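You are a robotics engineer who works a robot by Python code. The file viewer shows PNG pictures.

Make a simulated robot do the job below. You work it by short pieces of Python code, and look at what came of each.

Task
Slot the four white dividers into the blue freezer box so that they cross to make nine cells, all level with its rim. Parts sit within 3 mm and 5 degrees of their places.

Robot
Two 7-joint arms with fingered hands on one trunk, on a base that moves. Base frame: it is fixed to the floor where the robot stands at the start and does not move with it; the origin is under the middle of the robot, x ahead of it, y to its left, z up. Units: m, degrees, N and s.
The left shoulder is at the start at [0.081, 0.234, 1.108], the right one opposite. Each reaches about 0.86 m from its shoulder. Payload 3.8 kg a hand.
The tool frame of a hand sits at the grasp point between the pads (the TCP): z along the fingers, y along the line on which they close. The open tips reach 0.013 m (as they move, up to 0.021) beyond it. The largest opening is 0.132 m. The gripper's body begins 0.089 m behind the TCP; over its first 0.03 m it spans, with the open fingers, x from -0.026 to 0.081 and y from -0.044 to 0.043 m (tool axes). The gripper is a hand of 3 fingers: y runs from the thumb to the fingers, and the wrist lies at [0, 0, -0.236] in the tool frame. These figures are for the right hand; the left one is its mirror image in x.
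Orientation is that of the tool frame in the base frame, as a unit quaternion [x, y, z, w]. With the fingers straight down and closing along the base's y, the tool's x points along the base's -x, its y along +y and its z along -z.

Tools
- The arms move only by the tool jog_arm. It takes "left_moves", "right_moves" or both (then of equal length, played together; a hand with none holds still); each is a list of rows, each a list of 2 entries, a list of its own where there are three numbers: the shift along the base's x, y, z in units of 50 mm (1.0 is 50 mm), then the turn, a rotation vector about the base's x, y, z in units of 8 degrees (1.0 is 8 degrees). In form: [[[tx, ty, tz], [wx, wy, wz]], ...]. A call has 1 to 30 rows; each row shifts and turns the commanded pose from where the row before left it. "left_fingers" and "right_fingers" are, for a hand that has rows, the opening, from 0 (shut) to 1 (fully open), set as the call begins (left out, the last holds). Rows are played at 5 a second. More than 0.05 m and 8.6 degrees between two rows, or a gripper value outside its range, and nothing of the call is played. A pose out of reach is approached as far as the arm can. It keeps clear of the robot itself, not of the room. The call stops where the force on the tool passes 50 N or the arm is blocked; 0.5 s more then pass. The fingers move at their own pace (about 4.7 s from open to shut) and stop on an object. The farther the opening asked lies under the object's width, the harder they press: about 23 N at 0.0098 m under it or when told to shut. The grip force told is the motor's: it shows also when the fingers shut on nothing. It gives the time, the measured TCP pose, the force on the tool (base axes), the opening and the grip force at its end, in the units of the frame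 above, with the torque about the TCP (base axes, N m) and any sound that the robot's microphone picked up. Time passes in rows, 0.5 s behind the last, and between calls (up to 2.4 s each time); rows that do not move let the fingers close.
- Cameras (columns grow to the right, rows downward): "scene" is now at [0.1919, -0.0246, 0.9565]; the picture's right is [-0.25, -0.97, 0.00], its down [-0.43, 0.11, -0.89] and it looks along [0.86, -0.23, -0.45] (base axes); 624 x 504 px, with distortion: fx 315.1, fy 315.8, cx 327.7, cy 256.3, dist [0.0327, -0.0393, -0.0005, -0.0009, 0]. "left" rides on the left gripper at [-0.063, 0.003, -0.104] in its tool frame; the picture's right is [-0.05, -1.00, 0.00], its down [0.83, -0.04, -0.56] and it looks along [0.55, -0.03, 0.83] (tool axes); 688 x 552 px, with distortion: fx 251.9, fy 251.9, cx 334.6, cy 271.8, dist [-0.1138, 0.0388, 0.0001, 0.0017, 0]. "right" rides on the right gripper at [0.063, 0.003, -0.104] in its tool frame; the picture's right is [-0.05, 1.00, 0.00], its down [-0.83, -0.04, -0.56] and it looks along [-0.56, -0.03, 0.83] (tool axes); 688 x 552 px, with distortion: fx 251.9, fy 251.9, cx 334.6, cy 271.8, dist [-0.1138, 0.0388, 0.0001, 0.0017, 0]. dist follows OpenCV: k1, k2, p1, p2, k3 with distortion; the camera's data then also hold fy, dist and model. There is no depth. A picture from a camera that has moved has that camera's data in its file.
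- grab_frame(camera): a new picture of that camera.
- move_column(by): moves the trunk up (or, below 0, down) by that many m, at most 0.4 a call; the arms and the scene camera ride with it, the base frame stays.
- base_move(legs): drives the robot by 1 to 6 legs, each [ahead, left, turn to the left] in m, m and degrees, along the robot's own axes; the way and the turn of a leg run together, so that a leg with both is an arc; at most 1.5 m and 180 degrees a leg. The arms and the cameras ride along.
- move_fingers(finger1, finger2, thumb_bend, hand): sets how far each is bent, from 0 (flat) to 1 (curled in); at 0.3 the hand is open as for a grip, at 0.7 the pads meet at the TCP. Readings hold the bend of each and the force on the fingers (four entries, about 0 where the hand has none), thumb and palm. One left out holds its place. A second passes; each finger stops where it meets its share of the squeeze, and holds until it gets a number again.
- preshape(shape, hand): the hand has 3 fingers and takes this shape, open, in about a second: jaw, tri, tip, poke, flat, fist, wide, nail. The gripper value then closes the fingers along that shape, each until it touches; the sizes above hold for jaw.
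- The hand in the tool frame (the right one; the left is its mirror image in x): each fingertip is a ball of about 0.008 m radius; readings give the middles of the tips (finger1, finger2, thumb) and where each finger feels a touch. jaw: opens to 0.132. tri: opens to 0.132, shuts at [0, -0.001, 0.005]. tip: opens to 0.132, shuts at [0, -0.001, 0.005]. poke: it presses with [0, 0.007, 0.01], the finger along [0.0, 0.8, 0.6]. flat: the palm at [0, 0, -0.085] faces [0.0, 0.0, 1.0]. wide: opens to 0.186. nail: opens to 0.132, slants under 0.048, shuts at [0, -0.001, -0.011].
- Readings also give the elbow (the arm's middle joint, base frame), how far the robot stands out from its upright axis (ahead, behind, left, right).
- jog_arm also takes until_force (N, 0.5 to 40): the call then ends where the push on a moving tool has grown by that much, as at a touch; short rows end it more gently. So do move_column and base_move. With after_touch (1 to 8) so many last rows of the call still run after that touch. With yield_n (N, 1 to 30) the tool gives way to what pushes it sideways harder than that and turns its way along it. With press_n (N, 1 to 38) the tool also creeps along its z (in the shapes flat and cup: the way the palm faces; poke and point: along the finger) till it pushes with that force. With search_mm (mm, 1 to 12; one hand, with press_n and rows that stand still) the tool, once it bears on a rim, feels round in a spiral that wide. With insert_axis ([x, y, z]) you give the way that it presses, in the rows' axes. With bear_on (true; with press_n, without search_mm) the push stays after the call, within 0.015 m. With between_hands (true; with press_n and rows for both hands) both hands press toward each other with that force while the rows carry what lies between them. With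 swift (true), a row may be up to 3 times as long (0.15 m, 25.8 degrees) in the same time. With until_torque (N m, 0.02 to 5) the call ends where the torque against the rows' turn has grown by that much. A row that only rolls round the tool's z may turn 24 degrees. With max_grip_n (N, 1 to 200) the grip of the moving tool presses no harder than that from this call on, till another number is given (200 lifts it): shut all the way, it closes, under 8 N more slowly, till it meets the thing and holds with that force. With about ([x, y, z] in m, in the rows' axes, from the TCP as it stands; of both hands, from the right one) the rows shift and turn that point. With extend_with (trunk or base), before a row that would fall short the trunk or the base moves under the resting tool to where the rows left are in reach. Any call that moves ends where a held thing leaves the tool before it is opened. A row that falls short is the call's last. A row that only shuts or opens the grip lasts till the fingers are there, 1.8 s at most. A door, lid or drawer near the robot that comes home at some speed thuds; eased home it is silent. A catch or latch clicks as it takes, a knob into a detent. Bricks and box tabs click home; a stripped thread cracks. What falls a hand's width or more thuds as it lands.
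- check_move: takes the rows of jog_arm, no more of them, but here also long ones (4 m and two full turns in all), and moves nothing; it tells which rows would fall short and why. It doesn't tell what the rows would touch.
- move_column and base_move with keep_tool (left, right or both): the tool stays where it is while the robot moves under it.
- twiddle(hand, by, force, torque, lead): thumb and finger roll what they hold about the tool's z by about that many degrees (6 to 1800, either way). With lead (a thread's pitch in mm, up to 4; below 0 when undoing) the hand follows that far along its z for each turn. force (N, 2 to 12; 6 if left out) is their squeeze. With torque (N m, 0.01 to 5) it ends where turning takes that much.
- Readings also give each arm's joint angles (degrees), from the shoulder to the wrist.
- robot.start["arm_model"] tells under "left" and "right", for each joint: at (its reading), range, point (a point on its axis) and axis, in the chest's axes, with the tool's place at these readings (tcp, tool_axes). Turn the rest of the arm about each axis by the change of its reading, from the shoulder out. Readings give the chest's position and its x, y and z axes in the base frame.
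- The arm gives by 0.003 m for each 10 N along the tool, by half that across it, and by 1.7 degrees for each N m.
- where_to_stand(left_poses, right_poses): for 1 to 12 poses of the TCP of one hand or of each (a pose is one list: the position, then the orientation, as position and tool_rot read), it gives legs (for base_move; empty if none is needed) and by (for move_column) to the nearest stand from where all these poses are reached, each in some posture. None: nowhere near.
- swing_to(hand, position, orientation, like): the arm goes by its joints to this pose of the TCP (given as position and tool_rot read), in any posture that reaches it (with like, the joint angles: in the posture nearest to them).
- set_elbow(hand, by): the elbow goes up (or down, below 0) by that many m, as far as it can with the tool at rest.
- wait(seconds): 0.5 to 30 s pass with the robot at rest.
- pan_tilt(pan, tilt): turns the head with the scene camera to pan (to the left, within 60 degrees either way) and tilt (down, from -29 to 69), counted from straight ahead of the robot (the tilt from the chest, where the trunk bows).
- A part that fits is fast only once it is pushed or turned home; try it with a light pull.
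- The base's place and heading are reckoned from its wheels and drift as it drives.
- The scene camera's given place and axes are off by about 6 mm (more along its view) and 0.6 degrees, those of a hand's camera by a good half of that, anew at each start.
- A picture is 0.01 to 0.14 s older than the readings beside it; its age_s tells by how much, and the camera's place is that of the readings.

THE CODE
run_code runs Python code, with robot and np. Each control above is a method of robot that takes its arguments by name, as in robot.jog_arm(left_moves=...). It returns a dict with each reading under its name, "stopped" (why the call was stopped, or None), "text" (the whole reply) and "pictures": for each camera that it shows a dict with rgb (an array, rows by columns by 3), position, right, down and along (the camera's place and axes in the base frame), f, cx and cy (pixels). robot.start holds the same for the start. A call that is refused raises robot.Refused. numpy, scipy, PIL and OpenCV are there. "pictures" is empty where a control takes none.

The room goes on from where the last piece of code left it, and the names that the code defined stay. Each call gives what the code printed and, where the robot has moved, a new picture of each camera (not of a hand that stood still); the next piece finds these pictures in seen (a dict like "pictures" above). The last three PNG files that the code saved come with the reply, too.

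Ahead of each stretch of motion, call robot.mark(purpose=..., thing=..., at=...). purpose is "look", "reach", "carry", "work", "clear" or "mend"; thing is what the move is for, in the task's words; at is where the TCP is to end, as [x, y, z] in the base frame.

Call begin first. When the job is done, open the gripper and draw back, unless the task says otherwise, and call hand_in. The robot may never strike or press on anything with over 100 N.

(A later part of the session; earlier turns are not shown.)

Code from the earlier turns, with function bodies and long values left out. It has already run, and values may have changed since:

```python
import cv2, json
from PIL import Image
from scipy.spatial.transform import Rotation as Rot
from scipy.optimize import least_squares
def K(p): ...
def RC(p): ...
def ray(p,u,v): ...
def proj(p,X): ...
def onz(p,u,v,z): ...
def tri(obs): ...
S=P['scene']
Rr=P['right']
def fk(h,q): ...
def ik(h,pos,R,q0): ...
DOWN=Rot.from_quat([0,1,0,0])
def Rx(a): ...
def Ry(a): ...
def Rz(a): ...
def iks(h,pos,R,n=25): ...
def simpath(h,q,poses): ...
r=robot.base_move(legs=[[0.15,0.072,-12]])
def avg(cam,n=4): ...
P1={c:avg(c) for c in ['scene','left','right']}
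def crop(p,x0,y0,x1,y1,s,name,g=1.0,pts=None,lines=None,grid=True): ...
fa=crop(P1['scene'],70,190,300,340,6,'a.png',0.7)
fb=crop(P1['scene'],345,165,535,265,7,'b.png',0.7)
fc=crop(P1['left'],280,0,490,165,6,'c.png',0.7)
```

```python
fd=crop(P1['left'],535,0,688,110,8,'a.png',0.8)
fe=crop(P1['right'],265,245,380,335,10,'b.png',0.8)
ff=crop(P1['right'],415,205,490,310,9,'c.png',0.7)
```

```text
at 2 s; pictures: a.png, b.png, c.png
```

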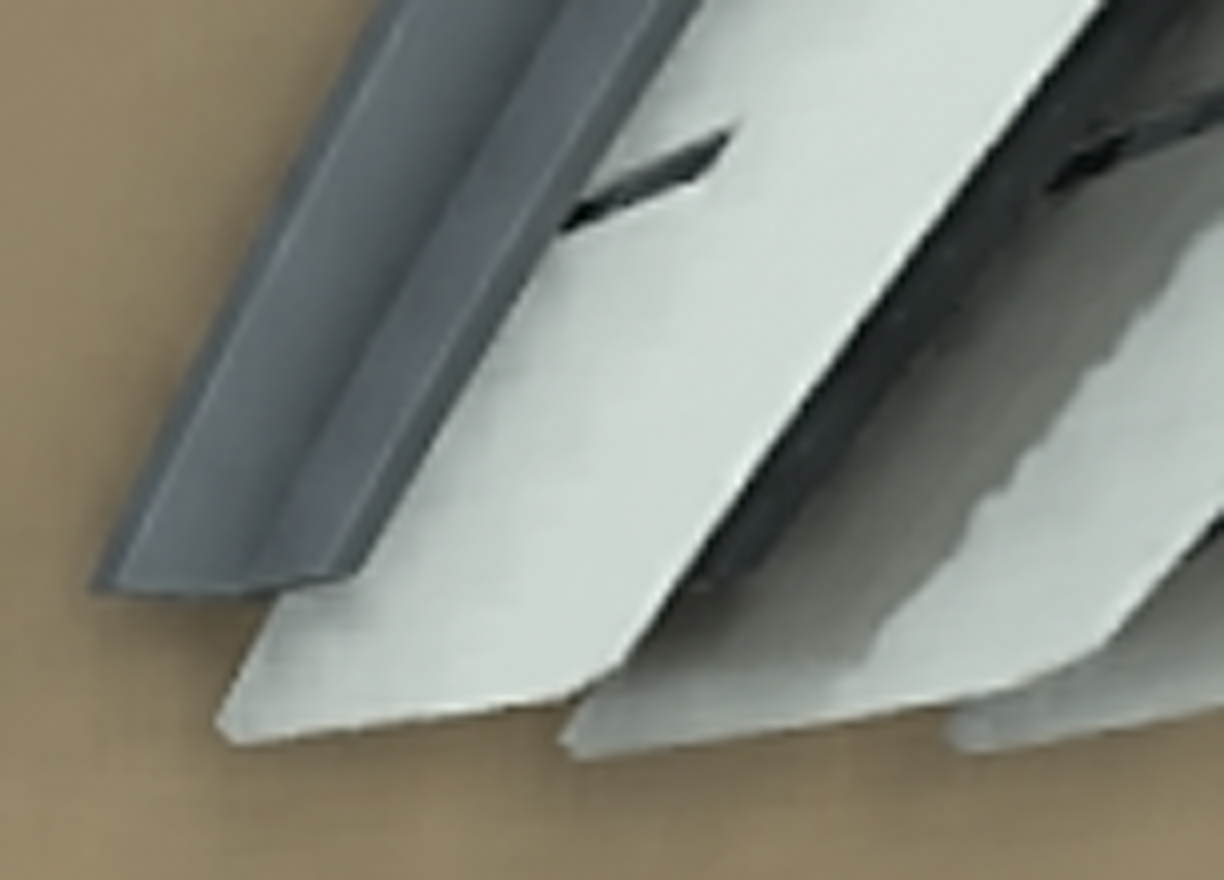

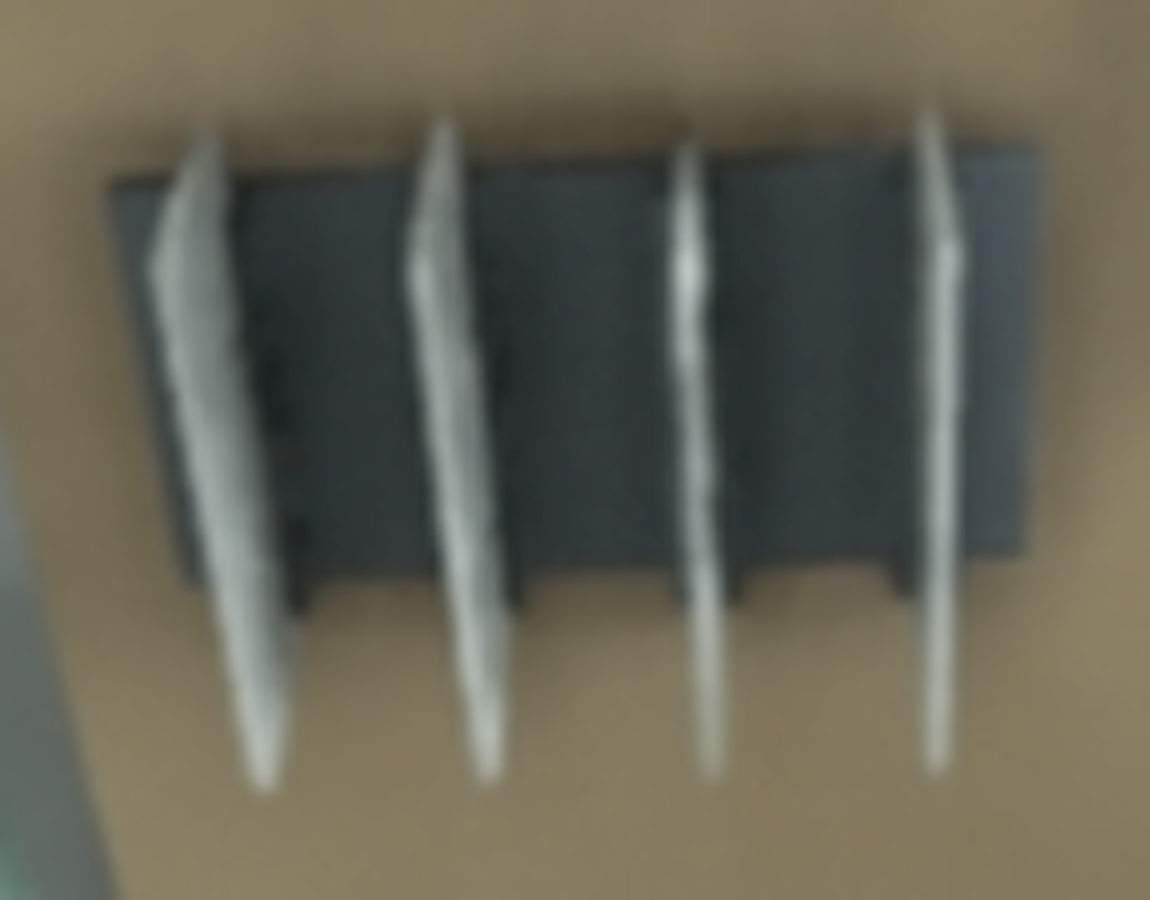

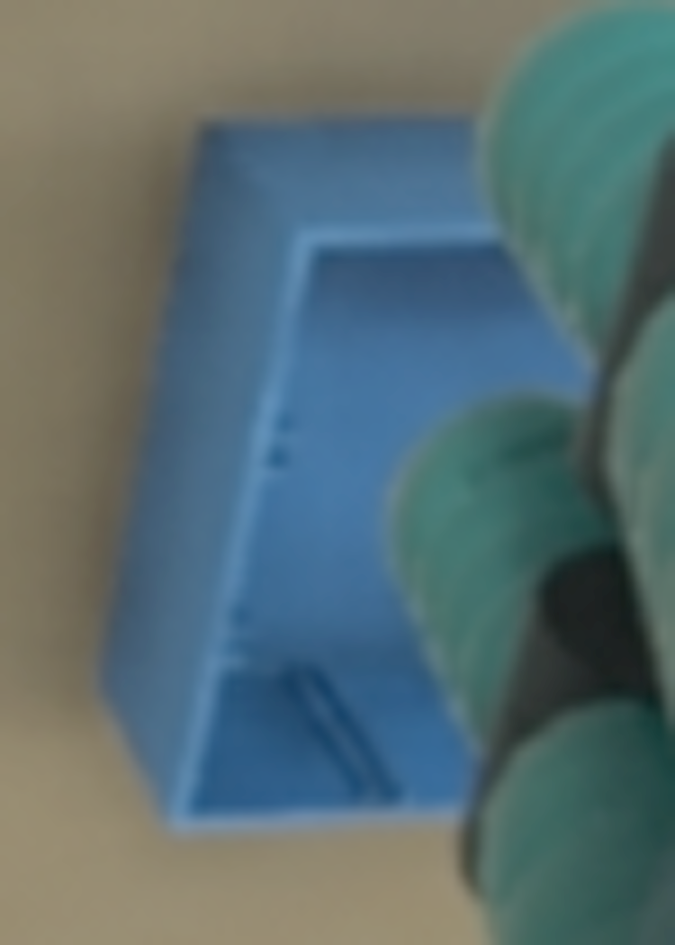

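```python
PAR={}  # name:[value,prior,sigma]
def par(n,v,s): PAR[n]=[v,v,s]
for c,st,sr in [('scene',.005,.5),('left',.0025,.28),('right',.0025,.28)]:
    for i in range(3): par(f'{c}_t{i}',0,st*(1.5 if i==2 else 1)); par(f'{c}_r{i}',0,np.radians(sr))
par('ox',0,.006);par('oy',0,.006);par('oa',0,.015)
par('bx',.625,.05);par('by',-.028,.05);par('ba',np.radians(-12),.1);par('zt',.85,.02);par('zb',.797,.02)
par('Wo',.068,.01);par('wt',.003,.002);par('g',.022,.005);par('ra',.004,.002);par('rd',.005,.003);par('fl',.003,.002)
for i,(x,y) in enumerate([(.646,-.248),(.636,-.293),(.627,-.338),(.618,-.384)]):
    par(f'dx{i}',x,.03);par(f'dy{i}',y,.03);par(f'da{i}',0,.006);par(f'dl{i}',0,.02)
par('dA',np.radians(-12),.1);par('dz',.848,.02);par('L',.0645,.005);par('H',.048,.005);par('th',.003,.0005);par('ch',.003,.002)
def val(): return {k:v[0] for k,v in PAR.items()}
def corr(p,c,v=None,odo=False):
    v=v or val();q=dict(p);R=RC(p).T
    pos=np.array(p['position'])+R@np.array([v[f'{c}_t{i}'] for i in range(3)])
    R=R@Rot.from_rotvec([v[f'{c}_r{i}'] for i in range(3)]).as_matrix()
    if odo:
        Z=Rot.from_rotvec([0,0,v['oa']]).as_matrix();pos=Z@pos+[v['ox'],v['oy'],0];R=Z@R
    q['position']=pos;q['right'],q['down'],q['along']=R.T;return q
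def Bx(v,a,b,z):
    c,s=np.cos(v['ba']),np.sin(v['ba']);return np.array([v['bx']+c*a-s*b,v['by']+s*a+c*b,z])
def Dv(v,i,a,b,dz):
    A=v['dA']+v[f'da{i}'];c,s=np.cos(A),np.sin(A);b=b+dz*v[f'dl{i}'];return np.array([v[f'dx{i}']+c*a-s*b,v[f'dy{i}']+s*a+c*b,v['dz']+dz])
top=lambda a,b:(lambda v:Bx(v,a*v['Wo'],b*v['Wo'],v['zt']))
bot=lambda a,b:(lambda v:Bx(v,a*v['Wo'],b*v['Wo'],v['zb']))
itop=lambda a,b:(lambda v:Bx(v,a*(v['Wo']-v['wt']),b*(v['Wo']-v['wt']),v['zt']))
ibot=lambda a,b:(lambda v:Bx(v,a*(v['Wo']-v['wt']),b*(v['Wo']-v['wt']),v['zb']+v['fl']))
ribU=lambda w,g,s:(lambda v:Bx(v,w*(v['Wo']-v['wt']-v['rd']),g*v['g']+s*v['ra'],v['zt']))  # on near/far wall
ribV=lambda w,g,s:(lambda v:Bx(v,g*v['g']+s*v['ra'],w*(v['Wo']-v['wt']-v['rd']),v['zt']))  # on left/right wall
dtop=lambda i,e,s=0:(lambda v:Dv(v,i,e*(v['L']-v['ch']),s*v['th']/2,0))
dend=lambda i,e,s=0:(lambda v:Dv(v,i,e*v['L'],s*v['th']/2,-v['ch']))
dmid=lambda i,e,s=0:(lambda v:Dv(v,i,e*(v['L']-v['ch']/2),s*v['th']/2,-v['ch']/2))
dbot=lambda i,e,s=0:(lambda v:Dv(v,i,e*(v['L']-v['ch']),s*v['th']/2,-v['H']))
dbend=lambda i,e,s=0:(lambda v:Dv(v,i,e*v['L'],s*v['th']/2,-v['H']+v['ch']))
VIEWS={}
def view(n,p,c,obs,odo=False): VIEWS[n]=(p,c,obs,odo)
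view('s1',P1['scene'],'scene',[(top(-1,1),fa(64,487),.4),(top(-1,-1),fa(1297,368),.4),(top(1,-1),fa(1202,64),.4),(top(1,1),fa(402,109),.4),(bot(-1,1),fa(204,858),.4),(bot(-1,-1),fa(1314,703),.4),
 (ribU(-1,1,1),fa(494,415),.5),(ribU(-1,1,-1),fa(570,408),.5),(ribU(-1,-1,1),fa(885,377),.5),(ribU(-1,-1,-1),fa(953,371),.5),(ribV(1,-1,1),fa(287,301),.5),(ribV(1,1,1),fa(380,189),.5),(ribV(1,1,-1),fa(369,205),.5),(ibot(1,1),fa(480,362),.8),
 (dmid(0,1),fb(171,119),.5),(dmid(1,1),fb(381,108),.5),(dmid(2,1),fb(579,99),.5),(dmid(3,1),fb(773,90),.5),
 (dmid(0,-1),fb(481,316),.5),(dmid(1,-1),fb(746,294),.5),(dmid(2,-1),fb(1003,277),.7),(dmid(3,-1),fb(1241,259),.5),
 (dbot(0,-1),fb(429,605),.6),(dbot(1,-1),fb(683,580),.6),(dbot(2,-1),fb(925,555),.6),(dbot(3,-1),fb(1148,532),.6)])
view('l1',P1['left'],'left',[(top(-1,1),fc(93,840),.4),(top(-1,-1),fc(923,905),.4),(ibot(-1,1),fc(146,798),.5),(ibot(-1,-1),fc(829,848),.5),
 (ribV(1,1,1),fc(149,79),.4),(ribV(1,1,-1),fc(149,163),.4),(ribV(1,-1,1),fc(146,481),.4),(ribV(1,-1,-1),fc(145,545),.4),
 (ribV(-1,1,1),fc(1043,163),.4),(ribV(-1,1,-1),fc(1026,246),.5),(ribV(-1,-1,1),fc(948,554),.5),(ribV(-1,-1,-1),fc(934,613),.6),
 (ribU(-1,1,1),fc(355,805),.5),(ribU(-1,1,-1),fc(408,808),.5),(ribU(-1,-1,1),fc(629,823),.5),(ribU(-1,-1,-1),fc(680,827),.5),
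 (dbot(0,-1,1),fd(216,720),.5),(dbend(0,-1,1),fd(232,744),.5),(dtop(0,-1,-1),fd(622,662),.5),(dend(0,-1,-1),fd(578,692),.7),
 (dbot(1,-1,1),fd(560,738),.5),(dbend(1,-1,1),fd(576,758),.5),(dtop(1,-1,-1),fd(1103,646),.6)])
view('r1',P1['right'],'right',[(top(-1,-1),ff(297,232),.5),(top(1,-1),ff(168,832),.5),(bot(-1,-1),ff(201,121),.5),(bot(1,-1),ff(98,688),.7),
 (dmid(0,1),fe(937,772),.5),(dmid(1,1),fe(712,778),.5),(dmid(2,1),fe(488,785),.5),(dmid(3,1),fe(261,793),.5),
 (dmid(0,-1),fe(950,245),.8),(dmid(1,-1),fe(688,255),.8),(dmid(2,-1),fe(420,260),.8),(dmid(3,-1),fe(162,268),.8)])
fa0=lambda x,y:(160+(x+.5)/7-.5,150+(y+.5)/7-.5);fb0=lambda x,y:(350+(x+.5)/7-.5,150+(y+.5)/7-.5);fc0=lambda x,y:(230+(x+.5)/5-.5,260+(y+.5)/5-.5)
view('s0',S,'scene',[(top(-1,-1),fa0(937,343),.5),(top(1,-1),fa0(971,168),.5),(top(1,1),fa0(346,166),.5),(top(-1,1),fa0(95,344),.5),(bot(-1,1),fa0(156,634),.5),(bot(-1,-1),fa0(947,631),.5),
 (dmid(0,-1),fb0(351,238),.6),(dmid(0,1),fb0(226,113),.6),(dmid(1,-1),fb0(582,238),.6),(dmid(1,1),fb0(409,113),.6),(dmid(2,-1),fb0(808,236),.6),(dmid(2,1),fb0(590,113),.6),(dmid(3,-1),fb0(1038,238),.6),(dmid(3,1),fb0(770,113),.6)],True)
view('r0',Rr,'right',[(top(-1,-1),fc0(948,194),.6),(top(1,-1),fc0(838,432),.6),(top(1,1),fc0(1120,452),.6),(bot(-1,-1),fc0(917,113),.6),(dmid(0,1),fc0(499,480),.6),(dmid(1,1),fc0(399,468),.6),(dmid(2,1),fc0(298,457),.6),(dmid(3,1),fc0(198,443),.6)],True)
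EXTRA={}
def solve(show=True):
    names=list(PAR);pr=np.array([PAR[n][1] for n in names]);sg=np.array([PAR[n][2] for n in names])
    def res(x,det=False):
        v=dict(zip(names,pr+x*sg));out=[x];D={}
        for n,(p,c,obs,odo) in VIEWS.items():
            q=corr(p,c,v,odo);e=proj(q,[o[0](v) for o in obs])-np.array([o[1] for o in obs]);D[n]=e
            out.append((e/np.array([o[2] for o in obs])[:,None]).ravel())
        for n,f in EXTRA.items():
            e=f(v);D[n]=e;out.append(np.ravel(e))
        return D if det else np.concatenate(out)
    r=least_squares(res,(np.array([PAR[n][0] for n in names])-pr)/sg,loss='soft_l1',f_scale=2)
    sd=np.sqrt(np.diag(np.linalg.inv(r.jac.T@r.jac)))*sg
    for n,x in zip(names,pr+r.x*sg):PAR[n][0]=x
    D=res(r.x,True)
    if show:
        print('  '.join(f'{n}={PAR[n][0]*1000:.1f}±{s*1000:.1f}' for n,s in zip(names,sd)))
        print({n:(round(float(np.sqrt((e**2).mean())),2),round(float(np.abs(e).max()),2)) for n,e in D.items()})
    return D
D=solve()
```

```text
scene_t0=5.1±2.1  scene_r0=2.4±1.3  scene_t1=5.1±3.0  scene_r1=6.5±3.3  scene_t2=-6.9±2.2  scene_r2=-8.4±2.0  left_t0=0.3±2.2  left_r0=-4.4±3.8  left_t1=-0.0±2.1  left_r1=-0.3±3.0  left_t2=-2.4±2.6  left_r2=-2.1±3.4  right_t0=1.2±2.3  right_r0=-1.5±3.4  right_t1=0.7±2.1  right_r1=0.6±3.6  right_t2=1.7±2.8  right_r2=1.7±3.3  ox=-1.6±1.6  oy=1.4±1.6  oa=2.4±2.3  bx=623.7±2.6  by=-27.1±2.0  ba=-217.5±3.6  zt=849.2±3.3  zb=796.7±3.7  Wo=69.0±0.7  wt=3.2±0.4  g=22.4±0.3  ra=4.1±0.1  rd=4.8±0.4  fl=4.9±0.9  dx0=637.8±2.9  dy0=-246.9±2.6  da0=-0.3±4.5  dl0=1.5±11.6  dx1=627.9±2.8  dy1=-291.4±2.9  da1=-0.9±4.5  dl1=4.2±11.9  dx2=617.7±2.9  dy2=-335.8±3.3  da2=0.9±4.7  dl2=-5.0±14.7  dx3=607.7±2.9  dy3=-380.4±3.7  da3=0.2±4.7  dl3=-18.0±16.2  dA=-218.2±5.8  dz=851.9±3.4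  L=65.2±0.8  H=49.6±0.7  th=1.9±0.6  ch=2.4±0.2
{'s1': (0.26, 0.68), 'l1': (0.38, 1.18), 'r1': (0.22, 0.49), 's0': (0.18, 0.39), 'r0': (0.32, 0.71)}
at 2 s; pictures: none, as the robot has not moved
```

```python
from scipy.spatial.transform import Slerp
LAST=r
def pose(h,rd=None):
    rd=rd or LAST;return np.array(rd[h+'_position']),Rot.from_quat(rd[h+'_tool_rot'])
def dense(p0,R0,wps,blend=0.12,N=400):
    ps=[p0]+[np.array(w[0],float) for w in wps];Rs=[R0]+[w[1] for w in wps]
    d=[max(np.linalg.norm(ps[i+1]-ps[i])/.05,(Rs[i+1]*Rs[i].inv()).magnitude()/np.radians(8.6),1e-6) for i in range(len(wps))]
    s=np.r_[0,np.cumsum(d)];tot=s[-1];s/=tot;t=np.linspace(0,1,N)
    X=np.array([np.interp(t,s,[p[k] for p in ps]) for k in range(3)]).T
    W=(Slerp(s,Rot.concatenate(Rs))(t)*R0.inv()).as_rotvec();Y=np.c_[X,W]
    k=int(blend*N/2)
    if k and len(wps)>1:
        Z=np.r_[2*Y[0]-Y[k:0:-1],Y,2*Y[-1]-Y[-2:-k-2:-1]]
        Y=np.array([np.convolve(Z[:,j],np.ones(2*k+1)/(2*k+1),'valid') for j in range(6)]).T
    return Y,tot
def rows(h,wps,n=None,speed=.8,blend=.12,start=None):
    p0,R0=start or pose(h);Y,tot=dense(p0,R0,wps,blend)
    if n is None: n=min(30,max(2,int(np.ceil(tot/speed))+2))
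    w=np.ones(n)
    if n>=5: w[0]=w[-1]=.33;w[1]=w[-2]=.67
    t=np.r_[0,np.cumsum(w)]/w.sum()
    Z=np.array([np.interp(t,np.linspace(0,1,len(Y)),Y[:,j]) for j in range(6)]).T
    return [[((Z[i+1,:3]-Z[i,:3])/.05).tolist(),(np.degrees((Rot.from_rotvec(Z[i+1,3:])*Rot.from_rotvec(Z[i,3:]).inv()).as_rotvec())/8).tolist()] for i in range(n)]
Z0=[[0,0,0],[0,0,0]]
def show(rd,hs=('left','right')):
    print('t',rd['t'],'stopped',rd['stopped'],{k:rd[k] for k in rd if 'sound' in k or 'heard' in k},'chest',rd['chest position'])
    for h in hs: print(' ',h,*[f"{k}={rd.get(h+'_'+k)}" for k in ['position','tool_rot','force','torque','width','grip_force','finger forces','fingertips','joint angles','elbow']])
def jog(**k):
    global LAST
    LAST=robot.jog_arm(**k);show(LAST,[h for h in ('left','right') if h+'_moves' in k]);return LAST
v=val();A=np.degrees(v['dA']);RD=Rz(A)*DOWN
pre=Dv(v,0,0,0,0)+[0,0,.06]
print(robot.check_move(right_moves=rows('right',[(pre,RD)]))['text'])
```

```text
right hand would fall short: row 8, 9, 10 (row 8: joint 2 at its end (1 is at the shoulder); short by 0.01 m and 0.0 degrees; another posture of the arm reaches the last pose; with extend_with the robot looks for a place from which the rows are in reach)
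right fingertips at the last pose, as now bent (base frame): [[0.642, -0.171, 0.907], [0.665, -0.176, 0.907], [0.621, -0.319, 0.908]]
at 2 s; pictures: scene
```

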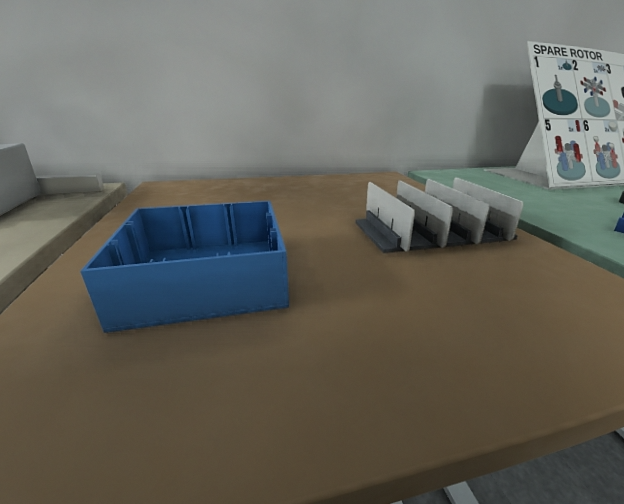

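```python
CP=np.array(LAST['chest position']);CA=np.array(LAST['chest axes']).T
pre=Dv(v,0,0,0,0)+[0,0,.085]
q,e=ik('right',pre,RD,[105,60,-66,91,-87,94,145]);print(q,e)
robot.mark(purpose="reach",thing="first white divider",at=pre.tolist())
LAST=robot.swing_to(hand='right',position=pre.tolist(),orientation=RD.as_quat().tolist(),like=q.tolist())
print(LAST['text'])
```

```text
[105.2179  65.095  -64.9499  96.203  -84.1796  96.5945 146.2581] 0.0011535867351968674
t: 5.2
left_position: [0.5284, 0.0233, 1.0129]
left_tool_rot: [0.103, 0.995, 0.0, 0.0]
left_force: [-0.1, 0.0, 0.4]
left_torque: [0.0, 0.01, 0.0]
left_width: 0.132
left_grip_force: 0.1
left_shape: jaw
left_bend: [0.3, 0.3, 0.3]
left_finger forces: [0.0, 0.0, 0.0, 0.0, 0.0, 0.0]
left_fingertips: [[-0.0116, 0.0744, 0.005], [0.011, 0.0745, 0.005], [0.0, -0.0742, 0.0042]]
left_joint angles: [118.0, 49.4, -58.3, 117.5, -71.1, 102.2, 7.9]
left_elbow: [0.5992, 0.303, 1.176]
right_position: [0.6394, -0.2468, 0.9364]
right_tool_rot: [0.11, 0.994, -0.001, -0.002]
right_force: [0.6, -0.1, -0.1]
right_torque: [-0.06, 0.02, -0.01]
right_width: 0.1321
right_grip_force: 0.1
right_shape: jaw
right_bend: [0.3, 0.3, 0.3]
right_finger forces: [0.0, 0.0, 0.0, 0.0, 0.0, 0.0]
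right_fingertips: [[0.0118, 0.0745, 0.005], [-0.0114, 0.0739, 0.005], [0.0005, -0.0752, 0.0046]]
right_joint angles: [104.6, 64.7, -64.0, 95.9, -84.5, 97.3, 146.3]
right_elbow: [0.4097, -0.431, 1.133]
trunk travel left (down, up): [-0.397, 0.084]
robot x, y, heading: [0.1611, 0.0564, -12.0]
stands out: [0.584, 0.28, 0.398, 0.492]
chest position: [0.1907, 0.049, 1.0982]
chest axes: [[0.8928, -0.1876, -0.4095], [0.2056, 0.9786, -0.0001], [0.4008, -0.0841, 0.9123]]
head pan, tilt: [-14.7, 26.7]
at 5 s; pictures: scene, right
```

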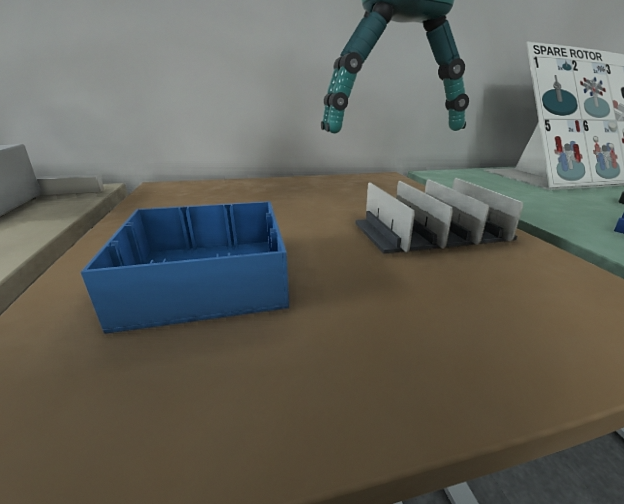

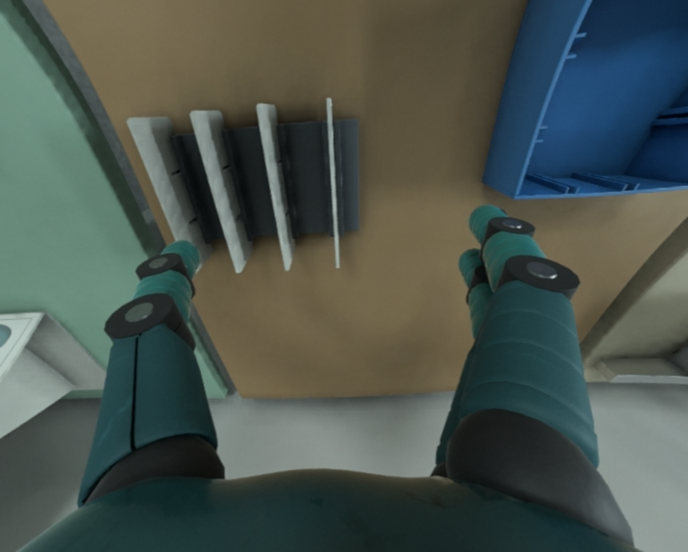

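```python
P2={c:avg(c) for c in ['scene','right']};RD2=LAST
def divlines(v,i,s=0):
    L,H,c=v['L'],v['H'],v['ch'];o=[(-L+c,0),(L-c,0),(L,-c),(L,-H+c),(L-c,-H),(-L+c,-H),(-L,-H+c),(-L,-c)]
    p=[Dv(v,i,a,s*v['th']/2,z) for a,z in o];return [(p[k],p[(k+1)%8]) for k in range(8)]
def boxlines(v):
    C=[(1,1),(1,-1),(-1,-1),(-1,1)];o=[]
    for k in range(4):
        a,b=C[k],C[(k+1)%4];o+=[(top(*a)(v),top(*b)(v)),(itop(*a)(v),itop(*b)(v)),(top(*a)(v),bot(*a)(v)),(bot(*a)(v),bot(*b)(v))]
    wi=v['Wo']-v['wt']
    for w in(1,-1):
        for g in(1,-1):
            for s in(1,-1):
                t=g*v['g']+s*v['ra'];o+=[(ribU(w,g,s)(v),Bx(v,w*wi,t,v['zt'])),(ribV(w,g,s)(v),Bx(v,t,w*wi,v['zt']))]
    return o
fa=crop(P2['right'],115,85,375,285,5,'a.png',0.8)
fb=crop(P2['right'],470,0,688,215,5,'b.png',0.6)
p,R=pose('right');tips=[p+R.apply(t) for t in LAST['right_fingertips']]
q=corr(P2['scene'],'scene')
fc=crop(q,310,70,480,145,8,'c.png',0.7,pts=proj(q,tips))
print(proj(q,tips));print(P2['scene']['position'],P1['scene']['position'],P2['scene']['along'],P1['scene']['along'])
print(R.inv().apply(P2['right']['position']-p),(R.inv().as_matrix()@RC(P2['right']).T))
p_,R_=pose('right',r);print(R_.inv().apply(P1['right']['position']-p_),(R_.inv().as_matrix()@RC(P1['right']).T))
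p_,R_=pose('right',robot.start);print(R_.inv().apply(Rr['position']-p_),(R_.inv().as_matrix()@RC(Rr).T))
```

```text
[[331.6895 123.7842]
 [326.8314 122.2796]
 [453.4389 121.3073]]
[ 0.3405 -0.008   0.9567] [ 0.3407 -0.0079  0.9563] [ 0.7989 -0.4001 -0.4491] [ 0.7987 -0.3999 -0.4496]
[ 0.0644  0.0014 -0.1042] [[-0.0519 -0.8297 -0.5558]
 [ 0.9986 -0.0439 -0.0276]
 [-0.0015 -0.5564  0.8309]]
[ 0.0643  0.0053 -0.1039] [[-0.0525 -0.8314 -0.5534]
 [ 0.9985 -0.0434 -0.0293]
 [ 0.0003 -0.5542  0.8325]]
[ 0.0638  0.0035 -0.1031] [[-0.0514 -0.8298 -0.5557]
 [ 0.9987 -0.0427 -0.0286]
 [ 0.     -0.5565  0.8308]]
at 5 s; pictures: a.png, b.png, c.png
```

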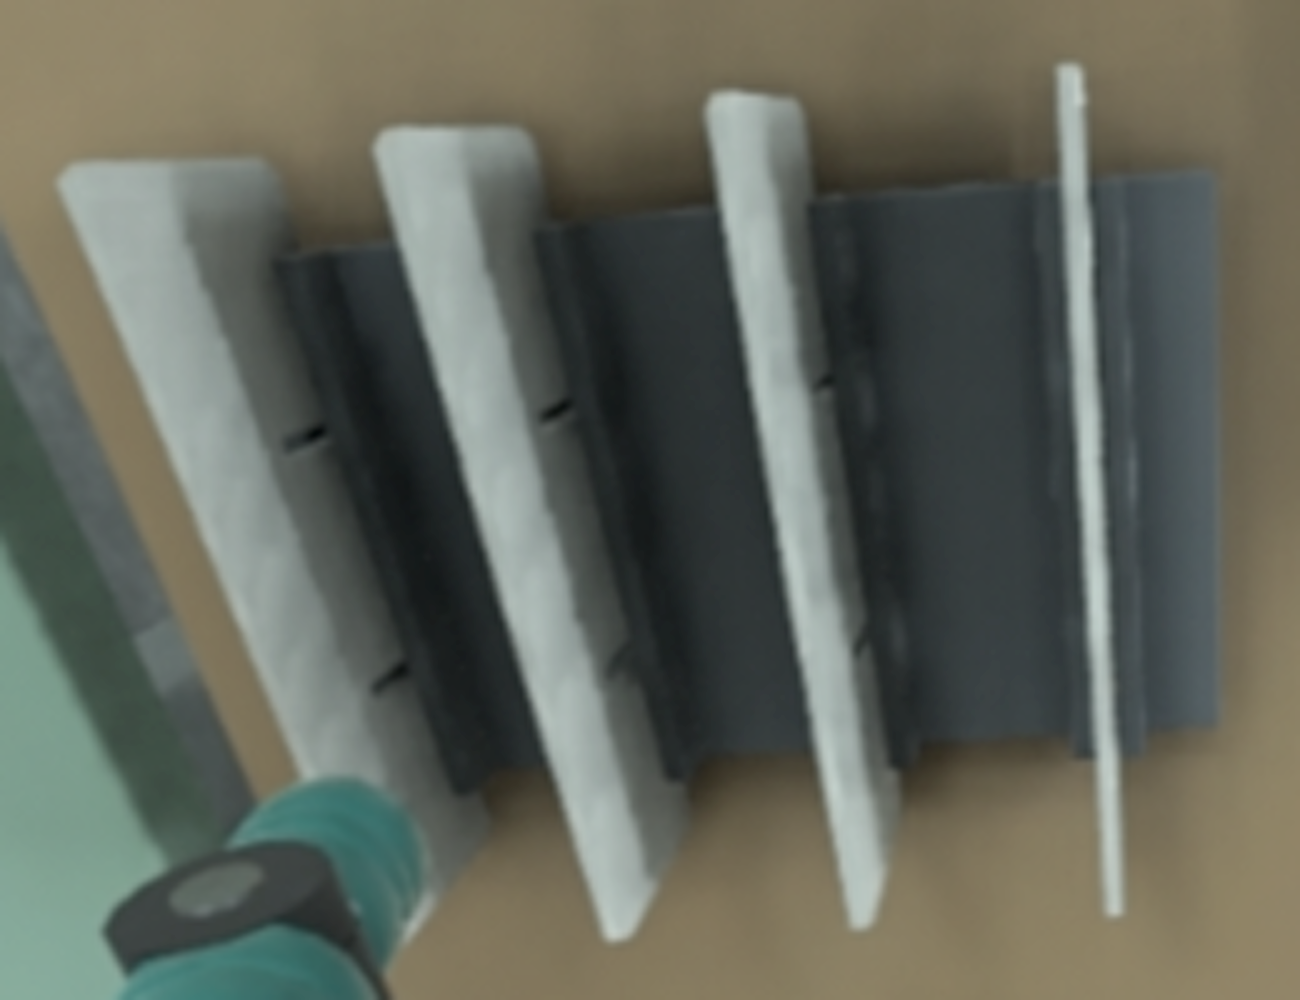

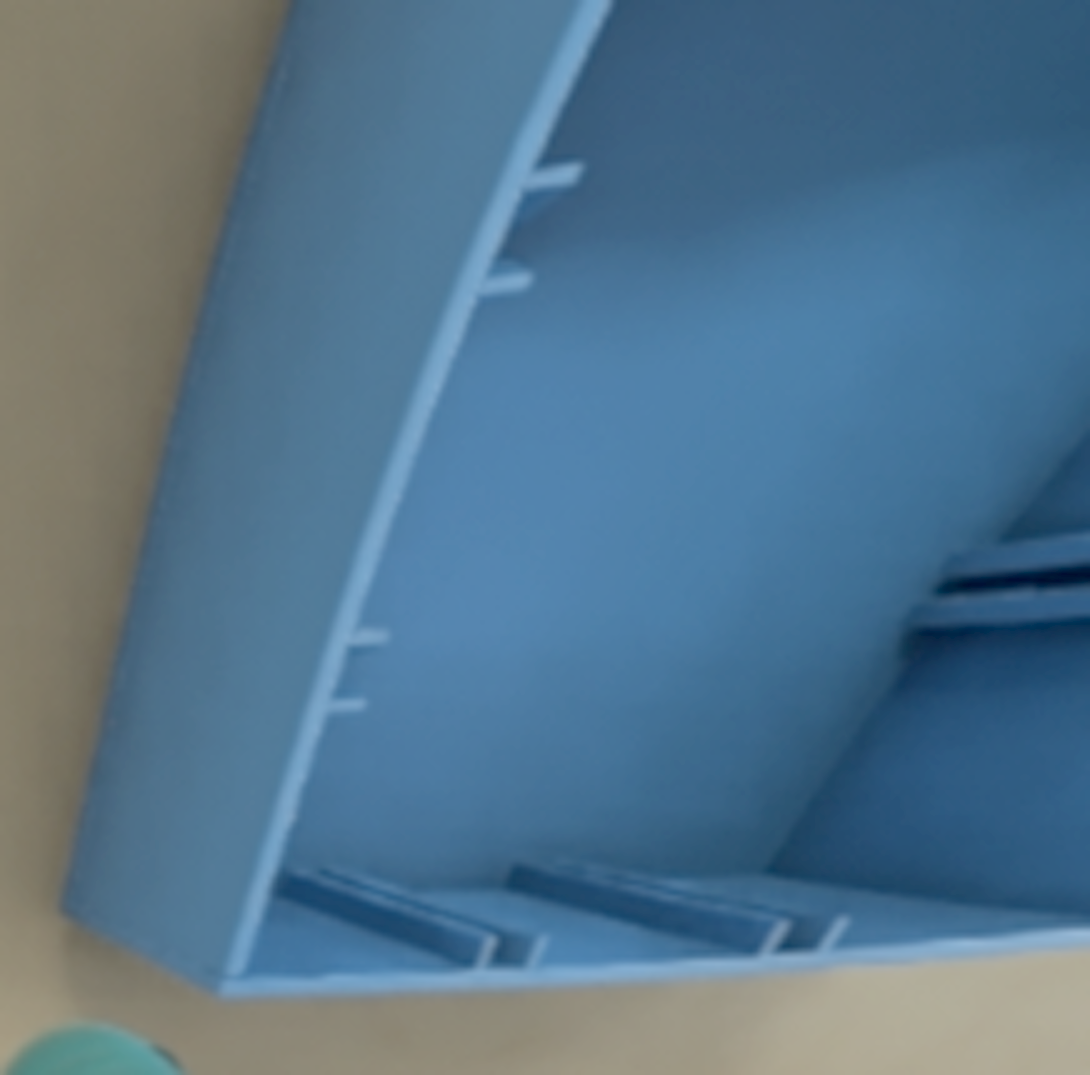

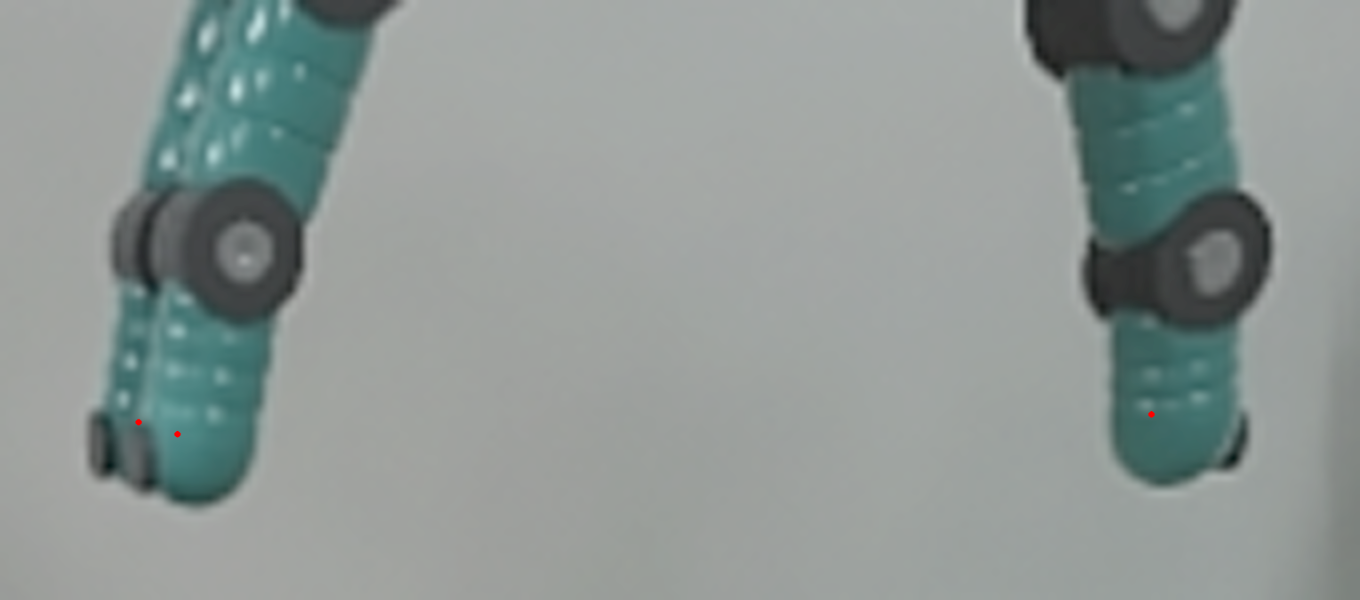

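```python
_corr0=corr
def corr(p,c,v=None,odo=False):
    v=v or val();q=_corr0(p,c,v,odo);n=p.get('vn')
    if n and n+'_p0' in v:
        q['position']=q['position']+[v[f'{n}_p{i}'] for i in range(3)]
        R=Rot.from_rotvec([v[f'{n}_w{i}'] for i in range(3)]).as_matrix()@RC(q).T;q['right'],q['down'],q['along']=R.T
    return q
def view(n,p,c,obs,odo=False):
    p['vn']=n;VIEWS[n]=(p,c,obs,odo)
    for i in range(3): par(f'{n}_p{i}',0,.0005);par(f'{n}_w{i}',0,.0012)
for n in list(VIEWS): view(n,*VIEWS[n])
cst=lambda X:(lambda v:np.array(X))
view('r2',P2['right'],'right',[(dend(0,-1),fa(1069,64),.4),(dtop(0,1),fa(1115,915),.4),(dtop(1,1),fa(860,929),.4),(dtop(2,1),fa(614,941),.4),
 (dtop(1,-1,-1),fa(704,110),.6),(dend(1,-1,-1),fa(712,92),.6),(dtop(2,-1,-1),fa(373,148),.5),(dend(2,-1,-1),fa(382,128),.6),(dtop(3,-1,-1),fa(57,182),.5),(dend(3,-1,-1),fa(70,163),.6),
 (dbend(1,-1,1),fa(798,98),.7),(dbend(2,-1,1),fa(525,127),.7),(dbend(3,-1,1),fa(264,159),.7),
 (top(1,-1),fb(220,998),.4),(bot(1,-1),fb(61,911),.5),(itop(1,-1),fb(243,977),.6),(ribV(-1,-1,-1),fb(580,172),.4),(ribV(-1,-1,1),fb(531,278),.4),(ribV(-1,1,-1),fb(388,636),.4),(ribV(-1,1,1),fb(365,704),.4),
 (ribU(1,-1,-1),fb(493,938),.5),(ribU(1,-1,1),fb(544,935),.5),(ribU(1,1,-1),fb(784,921),.5),(ribU(1,1,1),fb(846,916),.5),(ibot(1,1),fb(765,874),.7)])
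# scene view 2: box picks carried over by the picture's shift
def shift(a,b,x0,y0,x1,y1):
    g=lambda p:cv2.cvtColor(p['rgb'],cv2.COLOR_RGB2GRAY)[y0:y1,x0:x1].astype(np.float32)
    cc,W=cv2.findTransformECC(g(a),g(b),np.eye(2,3,dtype=np.float32),cv2.MOTION_TRANSLATION,(3,100,1e-6),None,3);return W[:,2]
sb=shift(P1['scene'],P2['scene'],70,190,300,340);sr=shift(P1['scene'],P2['scene'],345,170,535,265);print(sb,sr)
view('s2',P2['scene'],'scene',[(o[0],np.array(o[1])+(sb if o[1][0]<320 else sr),o[2]*1.4) for o in VIEWS['s1'][2]]+[(cst(tips[0]),fc(197,451),1.),(cst(tips[2]),fc(1171,425),1.)])
_solve=solve
def solve():
    D=_solve(False);print('  '.join(f'{n}={PAR[n][0]*1000:.1f}' for n in PAR if n.split('_')[0] not in VIEWS));print({n:(round(float(np.sqrt((e**2).mean())),2),round(float(np.abs(e).max()),2)) for n,e in D.items()});return D
D=solve();v=val();print(D['s2'][-2:])
def ball(q,C,r=.008):
    d=C-q['position'];n=np.linalg.norm(d);d/=n;a=np.cross(d,[0.3,.5,.8]);a/=np.linalg.norm(a);b=np.cross(d,a);al=np.arcsin(r/n)
    Pp=[q['position']+n*(d*np.cos(al)+np.sin(al)*(a*np.cos(t)+b*np.sin(t))) for t in np.linspace(0,2*np.pi,25)];return list(zip(Pp[:-1],Pp[1:]))
MOUNT={'right':(np.array([.063,.003,-.104]),np.array([[-.0519,.9986,0],[-.8303,-.0433,-.5557],[-.555,-.0285,.8314]])),'left':(np.array([-.063,.003,-.104]),np.array([[-.0519,-.9986,0],[.8303,-.0433,-.5557],[.555,-.0285,.8314]]))}
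def toolpose(p,h):
    R=Rot.from_matrix(RC(p).T@MOUNT[h][1]);return np.array(p['position'])-R.apply(MOUNT[h][0]),R
for h,pp,nm in[('right',P2['right'],'a.png'),('left',P1['left'],'b.png')]:
    p,R=toolpose(pp,h);print(p,R.as_quat());q=_corr0(pp,h)
    crop(q,120,190,560,310,3,nm,.7,lines=sum([ball(q,p+R.apply(t)) for t in LAST[h+'_fingertips']],[]))
```

```text
[0.0794 0.7838] [-0.2082  0.5248]
scene_t0=2.7  scene_r0=3.1  scene_t1=3.2  scene_r1=7.2  scene_t2=-5.7  scene_r2=-8.6  left_t0=-0.3  left_r0=-5.5  left_t1=-0.1  left_r1=0.2  left_t2=-1.0  left_r2=-1.5  right_t0=4.9  right_r0=0.9  right_t1=2.2  right_r1=1.5  right_t2=3.4  right_r2=2.2  ox=0.2  oy=0.2  oa=3.6  bx=622.1  by=-25.9  ba=-217.0  zt=851.9  zb=800.2  Wo=67.9  wt=3.1  g=22.0  ra=4.1  rd=4.8  fl=4.7  dx0=636.3  dy0=-242.8  da0=-0.8  dl0=-3.9  dx1=626.4  dy1=-286.8  da1=0.4  dl1=-5.9  dx2=616.6  dy2=-330.6  da2=1.3  dl2=-8.8  dx3=606.8  dy3=-374.6  da3=-0.9  dl3=-11.7  dA=-219.4  dz=854.7  L=64.5  H=48.9  th=1.6  ch=2.3
{'s1': (0.24, 0.63), 'l1': (0.39, 1.24), 'r1': (0.26, 0.58), 's0': (0.17, 0.36), 'r0': (0.32, 0.65), 'r2': (0.35, 1.43), 's2': (0.26, 0.56)}
[[-0.3385 -0.3588]
 [-0.3094  0.3413]]
[ 0.6378 -0.248   0.9366] [ 0.11    0.9939 -0.0004 -0.0015]
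[0.5275 0.023  1.0135] [ 0.1029  0.9947 -0.0006  0.0001]
at 5 s; pictures: a.png, b.png
```

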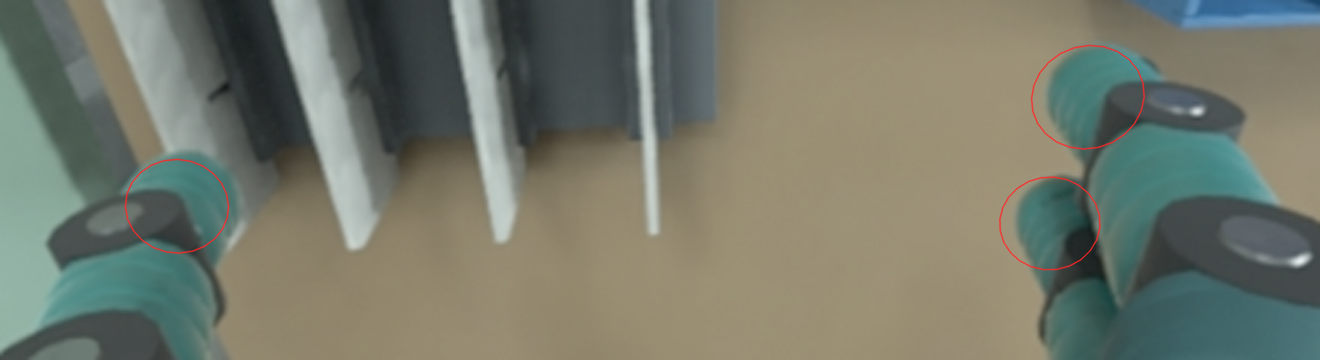

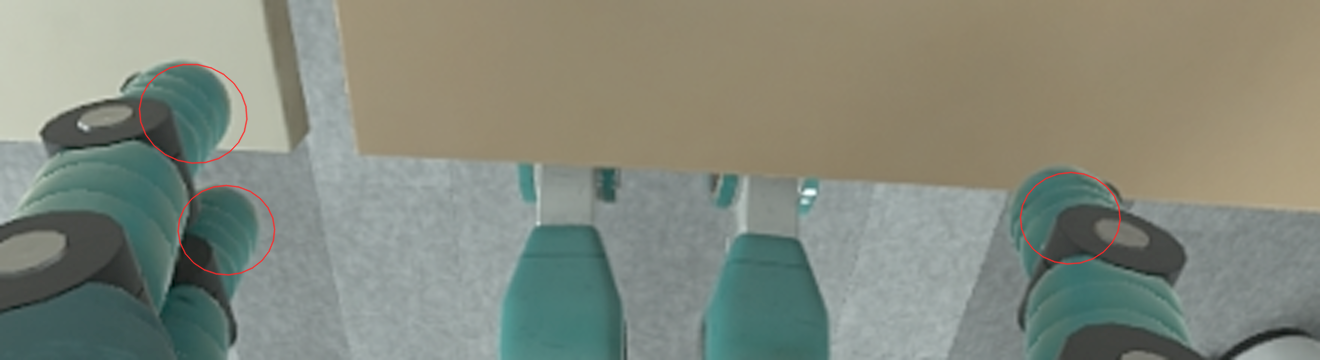

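```python
from scipy.ndimage import map_coordinates,gaussian_filter1d
TIPS={'right':np.array([[.0115,.0743,.005],[-.0115,.0743,.005],[0,-.0748,.0043]])};TIPS['left']=TIPS['right']*[-1,1,1]
def toolcam(p,h):
    q=dict(p);q.pop('vn',None);q['position']=MOUNT[h][0].copy();q['right'],q['down'],q['along']=Rot.from_matrix(MOUNT[h][1]).as_matrix();return q
def samp(im,pts): return np.stack([map_coordinates(im[...,k].astype(float),[pts[:,1],pts[:,0]],order=1,mode='nearest') for k in range(3)],1)
def edge(im,a,b,n=60):
    pts=np.linspace(a,b,n);c=samp(im,pts);g=np.linalg.norm(gaussian_filter1d(c,2,axis=0,order=1),axis=1);i=g.argmax();return pts[i]
OUT={}
for h,pp,nm,angs in[('right',P2['right'],'a.png',[(160,290),(160,275),(-130,-10)]),('left',P1['left'],'b.png',[(-110,20),(-95,20),(170,300)])]:
    q=corr(toolcam(pp,h),h);o=[]
    for k in range(3):
        c=proj(q,TIPS[h][k])[0]+[4 if h=='right' else -4,-1]
        for a in np.radians(np.linspace(*angs[k],7)):
            d=np.array([np.cos(a),np.sin(a)]);o.append((k,edge(pp['rgb'],c+d*11,c+d*21)))
    OUT[h]=(toolcam(pp,h),o)
par('rf',.0075,.0007);par('rt',.0085,.0007)
for h in OUT:
    for k in range(3):
        for i in range(3): par(f's1_{h}{k}{i}',0,.0003)
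def mk(h):
    q0,o=OUT[h];dc=np.array([RC(q0)@ray(q0,*uv)[1] for k,uv in o]);ks=np.array([k for k,uv in o])
    def f(v):
        q=_corr0(q0,h,v);d=dc@RC(q);T=TIPS[h]+[[v[f's1_{h}{k}{i}'] for i in range(3)] for k in range(3)]
        return (np.linalg.norm(np.cross(T[ks]-q['position'],d),axis=1)-np.where(ks==2,v['rt'],v['rf']))/.0004
    return f
for h in OUT: EXTRA['tips'+h]=mk(h)
D=solve();v=val();print(D['s2'][-2:])
for h,nm in[('right','a.png'),('left','b.png')]:
    q=corr(OUT[h][0],h);crop(q,120,190,560,310,3,nm,.7,lines=sum([ball(q,t,v['rt'] if k==2 else v['rf']) for k,t in enumerate(TIPS[h])],[]),pts=[u for k,u in OUT[h][1]])
```

```text
scene_t0=5.3  scene_r0=3.1  scene_t1=2.7  scene_r1=3.4  scene_t2=-4.7  scene_r2=-10.5  left_t0=2.0  left_r0=-4.2  left_t1=0.8  left_r1=1.8  left_t2=-0.9  left_r2=-5.7  right_t0=3.1  right_r0=0.9  right_t1=3.2  right_r1=3.1  right_t2=4.3  right_r2=-1.2  ox=-0.3  oy=-0.5  oa=3.5  bx=622.0  by=-27.5  ba=-212.8  zt=852.0  zb=800.2  Wo=67.9  wt=3.1  g=22.0  ra=4.1  rd=4.8  fl=4.7  dx0=637.0  dy0=-244.3  da0=-0.8  dl0=-4.1  dx1=627.3  dy1=-288.3  da1=0.3  dl1=-5.9  dx2=617.7  dy2=-332.2  da2=1.3  dl2=-8.7  dx3=608.1  dy3=-376.1  da3=-0.8  dl3=-11.5  dA=-215.3  dz=854.8  L=64.5  H=48.8  th=1.6  ch=2.3  rf=7.5  rt=8.2
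{'s1': (0.24, 0.63), 'l1': (0.39, 1.22), 'r1': (0.26, 0.57), 's0': (0.17, 0.37), 'r0': (0.32, 0.67), 'r2': (0.36, 1.43), 's2': (0.33, 1.39), 'tipsright': (0.44, 1.01), 'tipsleft': (0.6, 2.17)}
[[-1.3935 -0.297 ]
 [-0.541   0.4378]]
at 5 s; pictures: a.png, b.png
```

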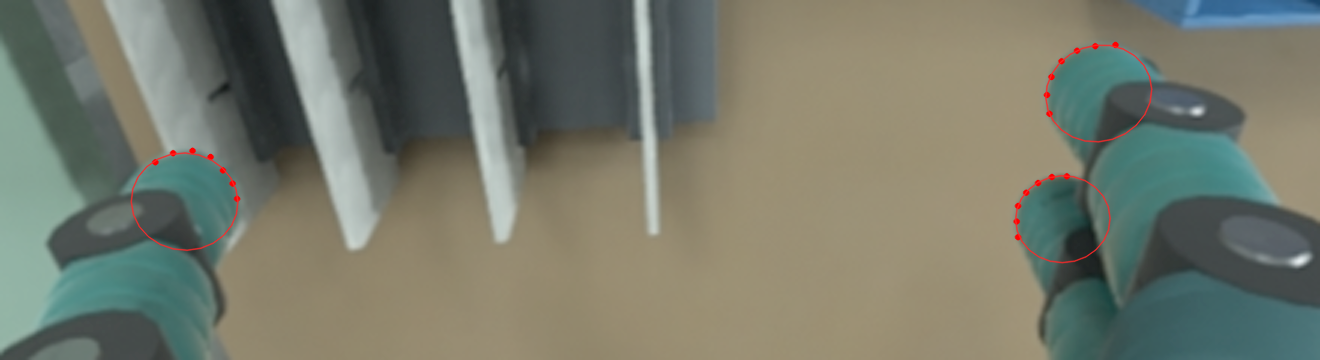

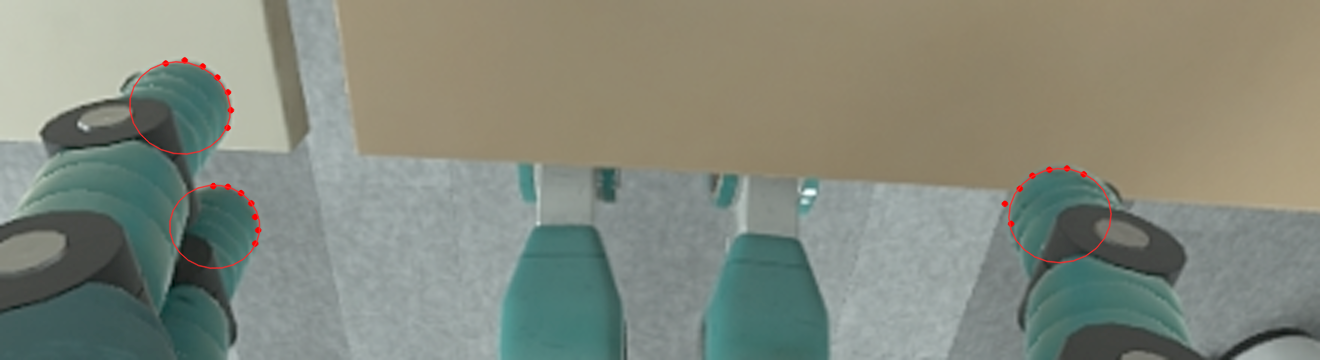

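```python
def est(h,rd=None):
    rd=rd or LAST;p,R=pose(h,rd)
    if h in rd['pictures']:
        p2,R2=toolpose(rd['pictures'][h],h);return (p+p2)/2,Rot.concatenate([R,R2]).mean()
    return p,R
CMD={'right':(pre.copy(),RD),'left':est('left',r)}
def go(right=None,left=None,n=None,speed=.8,blend=.12,hold=0,check=False,**k):
    W={h:w for h,w in(('right',right),('left',left)) if w is not None}
    if n is None: n=max(len(rows(h,w,None,speed,blend,CMD[h])) for h,w in W.items())
    mv={h+'_moves':rows(h,w,n,speed,blend,CMD[h])+[Z0]*hold for h,w in W.items()}
    if check: print(robot.check_move(**mv)['text']);return
    rd=jog(**mv,**k)
    for h,w in W.items():
        tp,tR=np.array(w[-1][0],float),w[-1][1]
        print('  err',h,'read',((pose(h)[0]-tp)*1000).round(1),np.degrees((pose(h)[1]*tR.inv()).as_rotvec()).round(2),'cam',((toolpose(rd['pictures'][h],h)[0]-tp)*1000).round(1) if h in rd['pictures'] else None)
        CMD[h]=est(h) if rd['stopped'] else (tp,tR)
    return rd
RD=Rz(np.degrees(v['dA']))*DOWN
G0=Dv(v,0,0,0,-.006)
robot.mark(purpose="reach",thing="first white divider",at=G0.tolist())
go(right=[(G0+[0,0,.033],RD)],n=15,right_fingers=.16)
if LAST['right_width']<.04 and not LAST['stopped']:
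    go(right=[(G0,RD)],n=6)
```

```text
t 8.5 stopped None {} chest [0.1908, 0.049, 1.0982]
  right position=[0.6363, -0.2434, 0.8827] tool_rot=[0.11, 0.994, 0.0, -0.002] force=[-0.2, 0.0, -0.3] torque=[-0.01, 0.01, 0.0] width=0.0213 grip_force=0.1 finger forces=[0.0, 0.0, 0.0, 0.1, 0.0, 0.0] fingertips=[[0.0115, 0.0178, 0.0056], [-0.0119, 0.0174, 0.0056], [-0.0001, -0.02, 0.0037]] joint angles=[99.3, 63.7, -65.8, 97.6, -88.7, 92.0, 147.1] elbow=[0.4039, -0.4319, 1.1095]
  err right read [-0.7  0.9  0.9] [ 0.02  0.23 -0.3 ] cam None
t 10.0 stopped None {} chest [0.1908, 0.049, 1.0982]
  right position=[0.6381, -0.2434, 0.8501] tool_rot=[0.11, 0.994, 0.0, -0.002] force=[0.1, -0.7, -0.6] torque=[0.0, 0.0, 0.02] width=0.0213 grip_force=0.1 finger forces=[0.0, 0.0, 0.1, 0.1, 0.0, 0.0] fingertips=[[0.0115, 0.0178, 0.0056], [-0.0119, 0.0174, 0.0056], [-0.0001, -0.02, 0.0037]] joint angles=[96.3, 62.7, -66.9, 97.4, -91.4, 89.0, 147.0] elbow=[0.4062, -0.4327, 1.0912]
  err right read [1.1 0.9 1.3] [ 0.02  0.23 -0.3 ] cam None
at 10 s; pictures: scene, right
```

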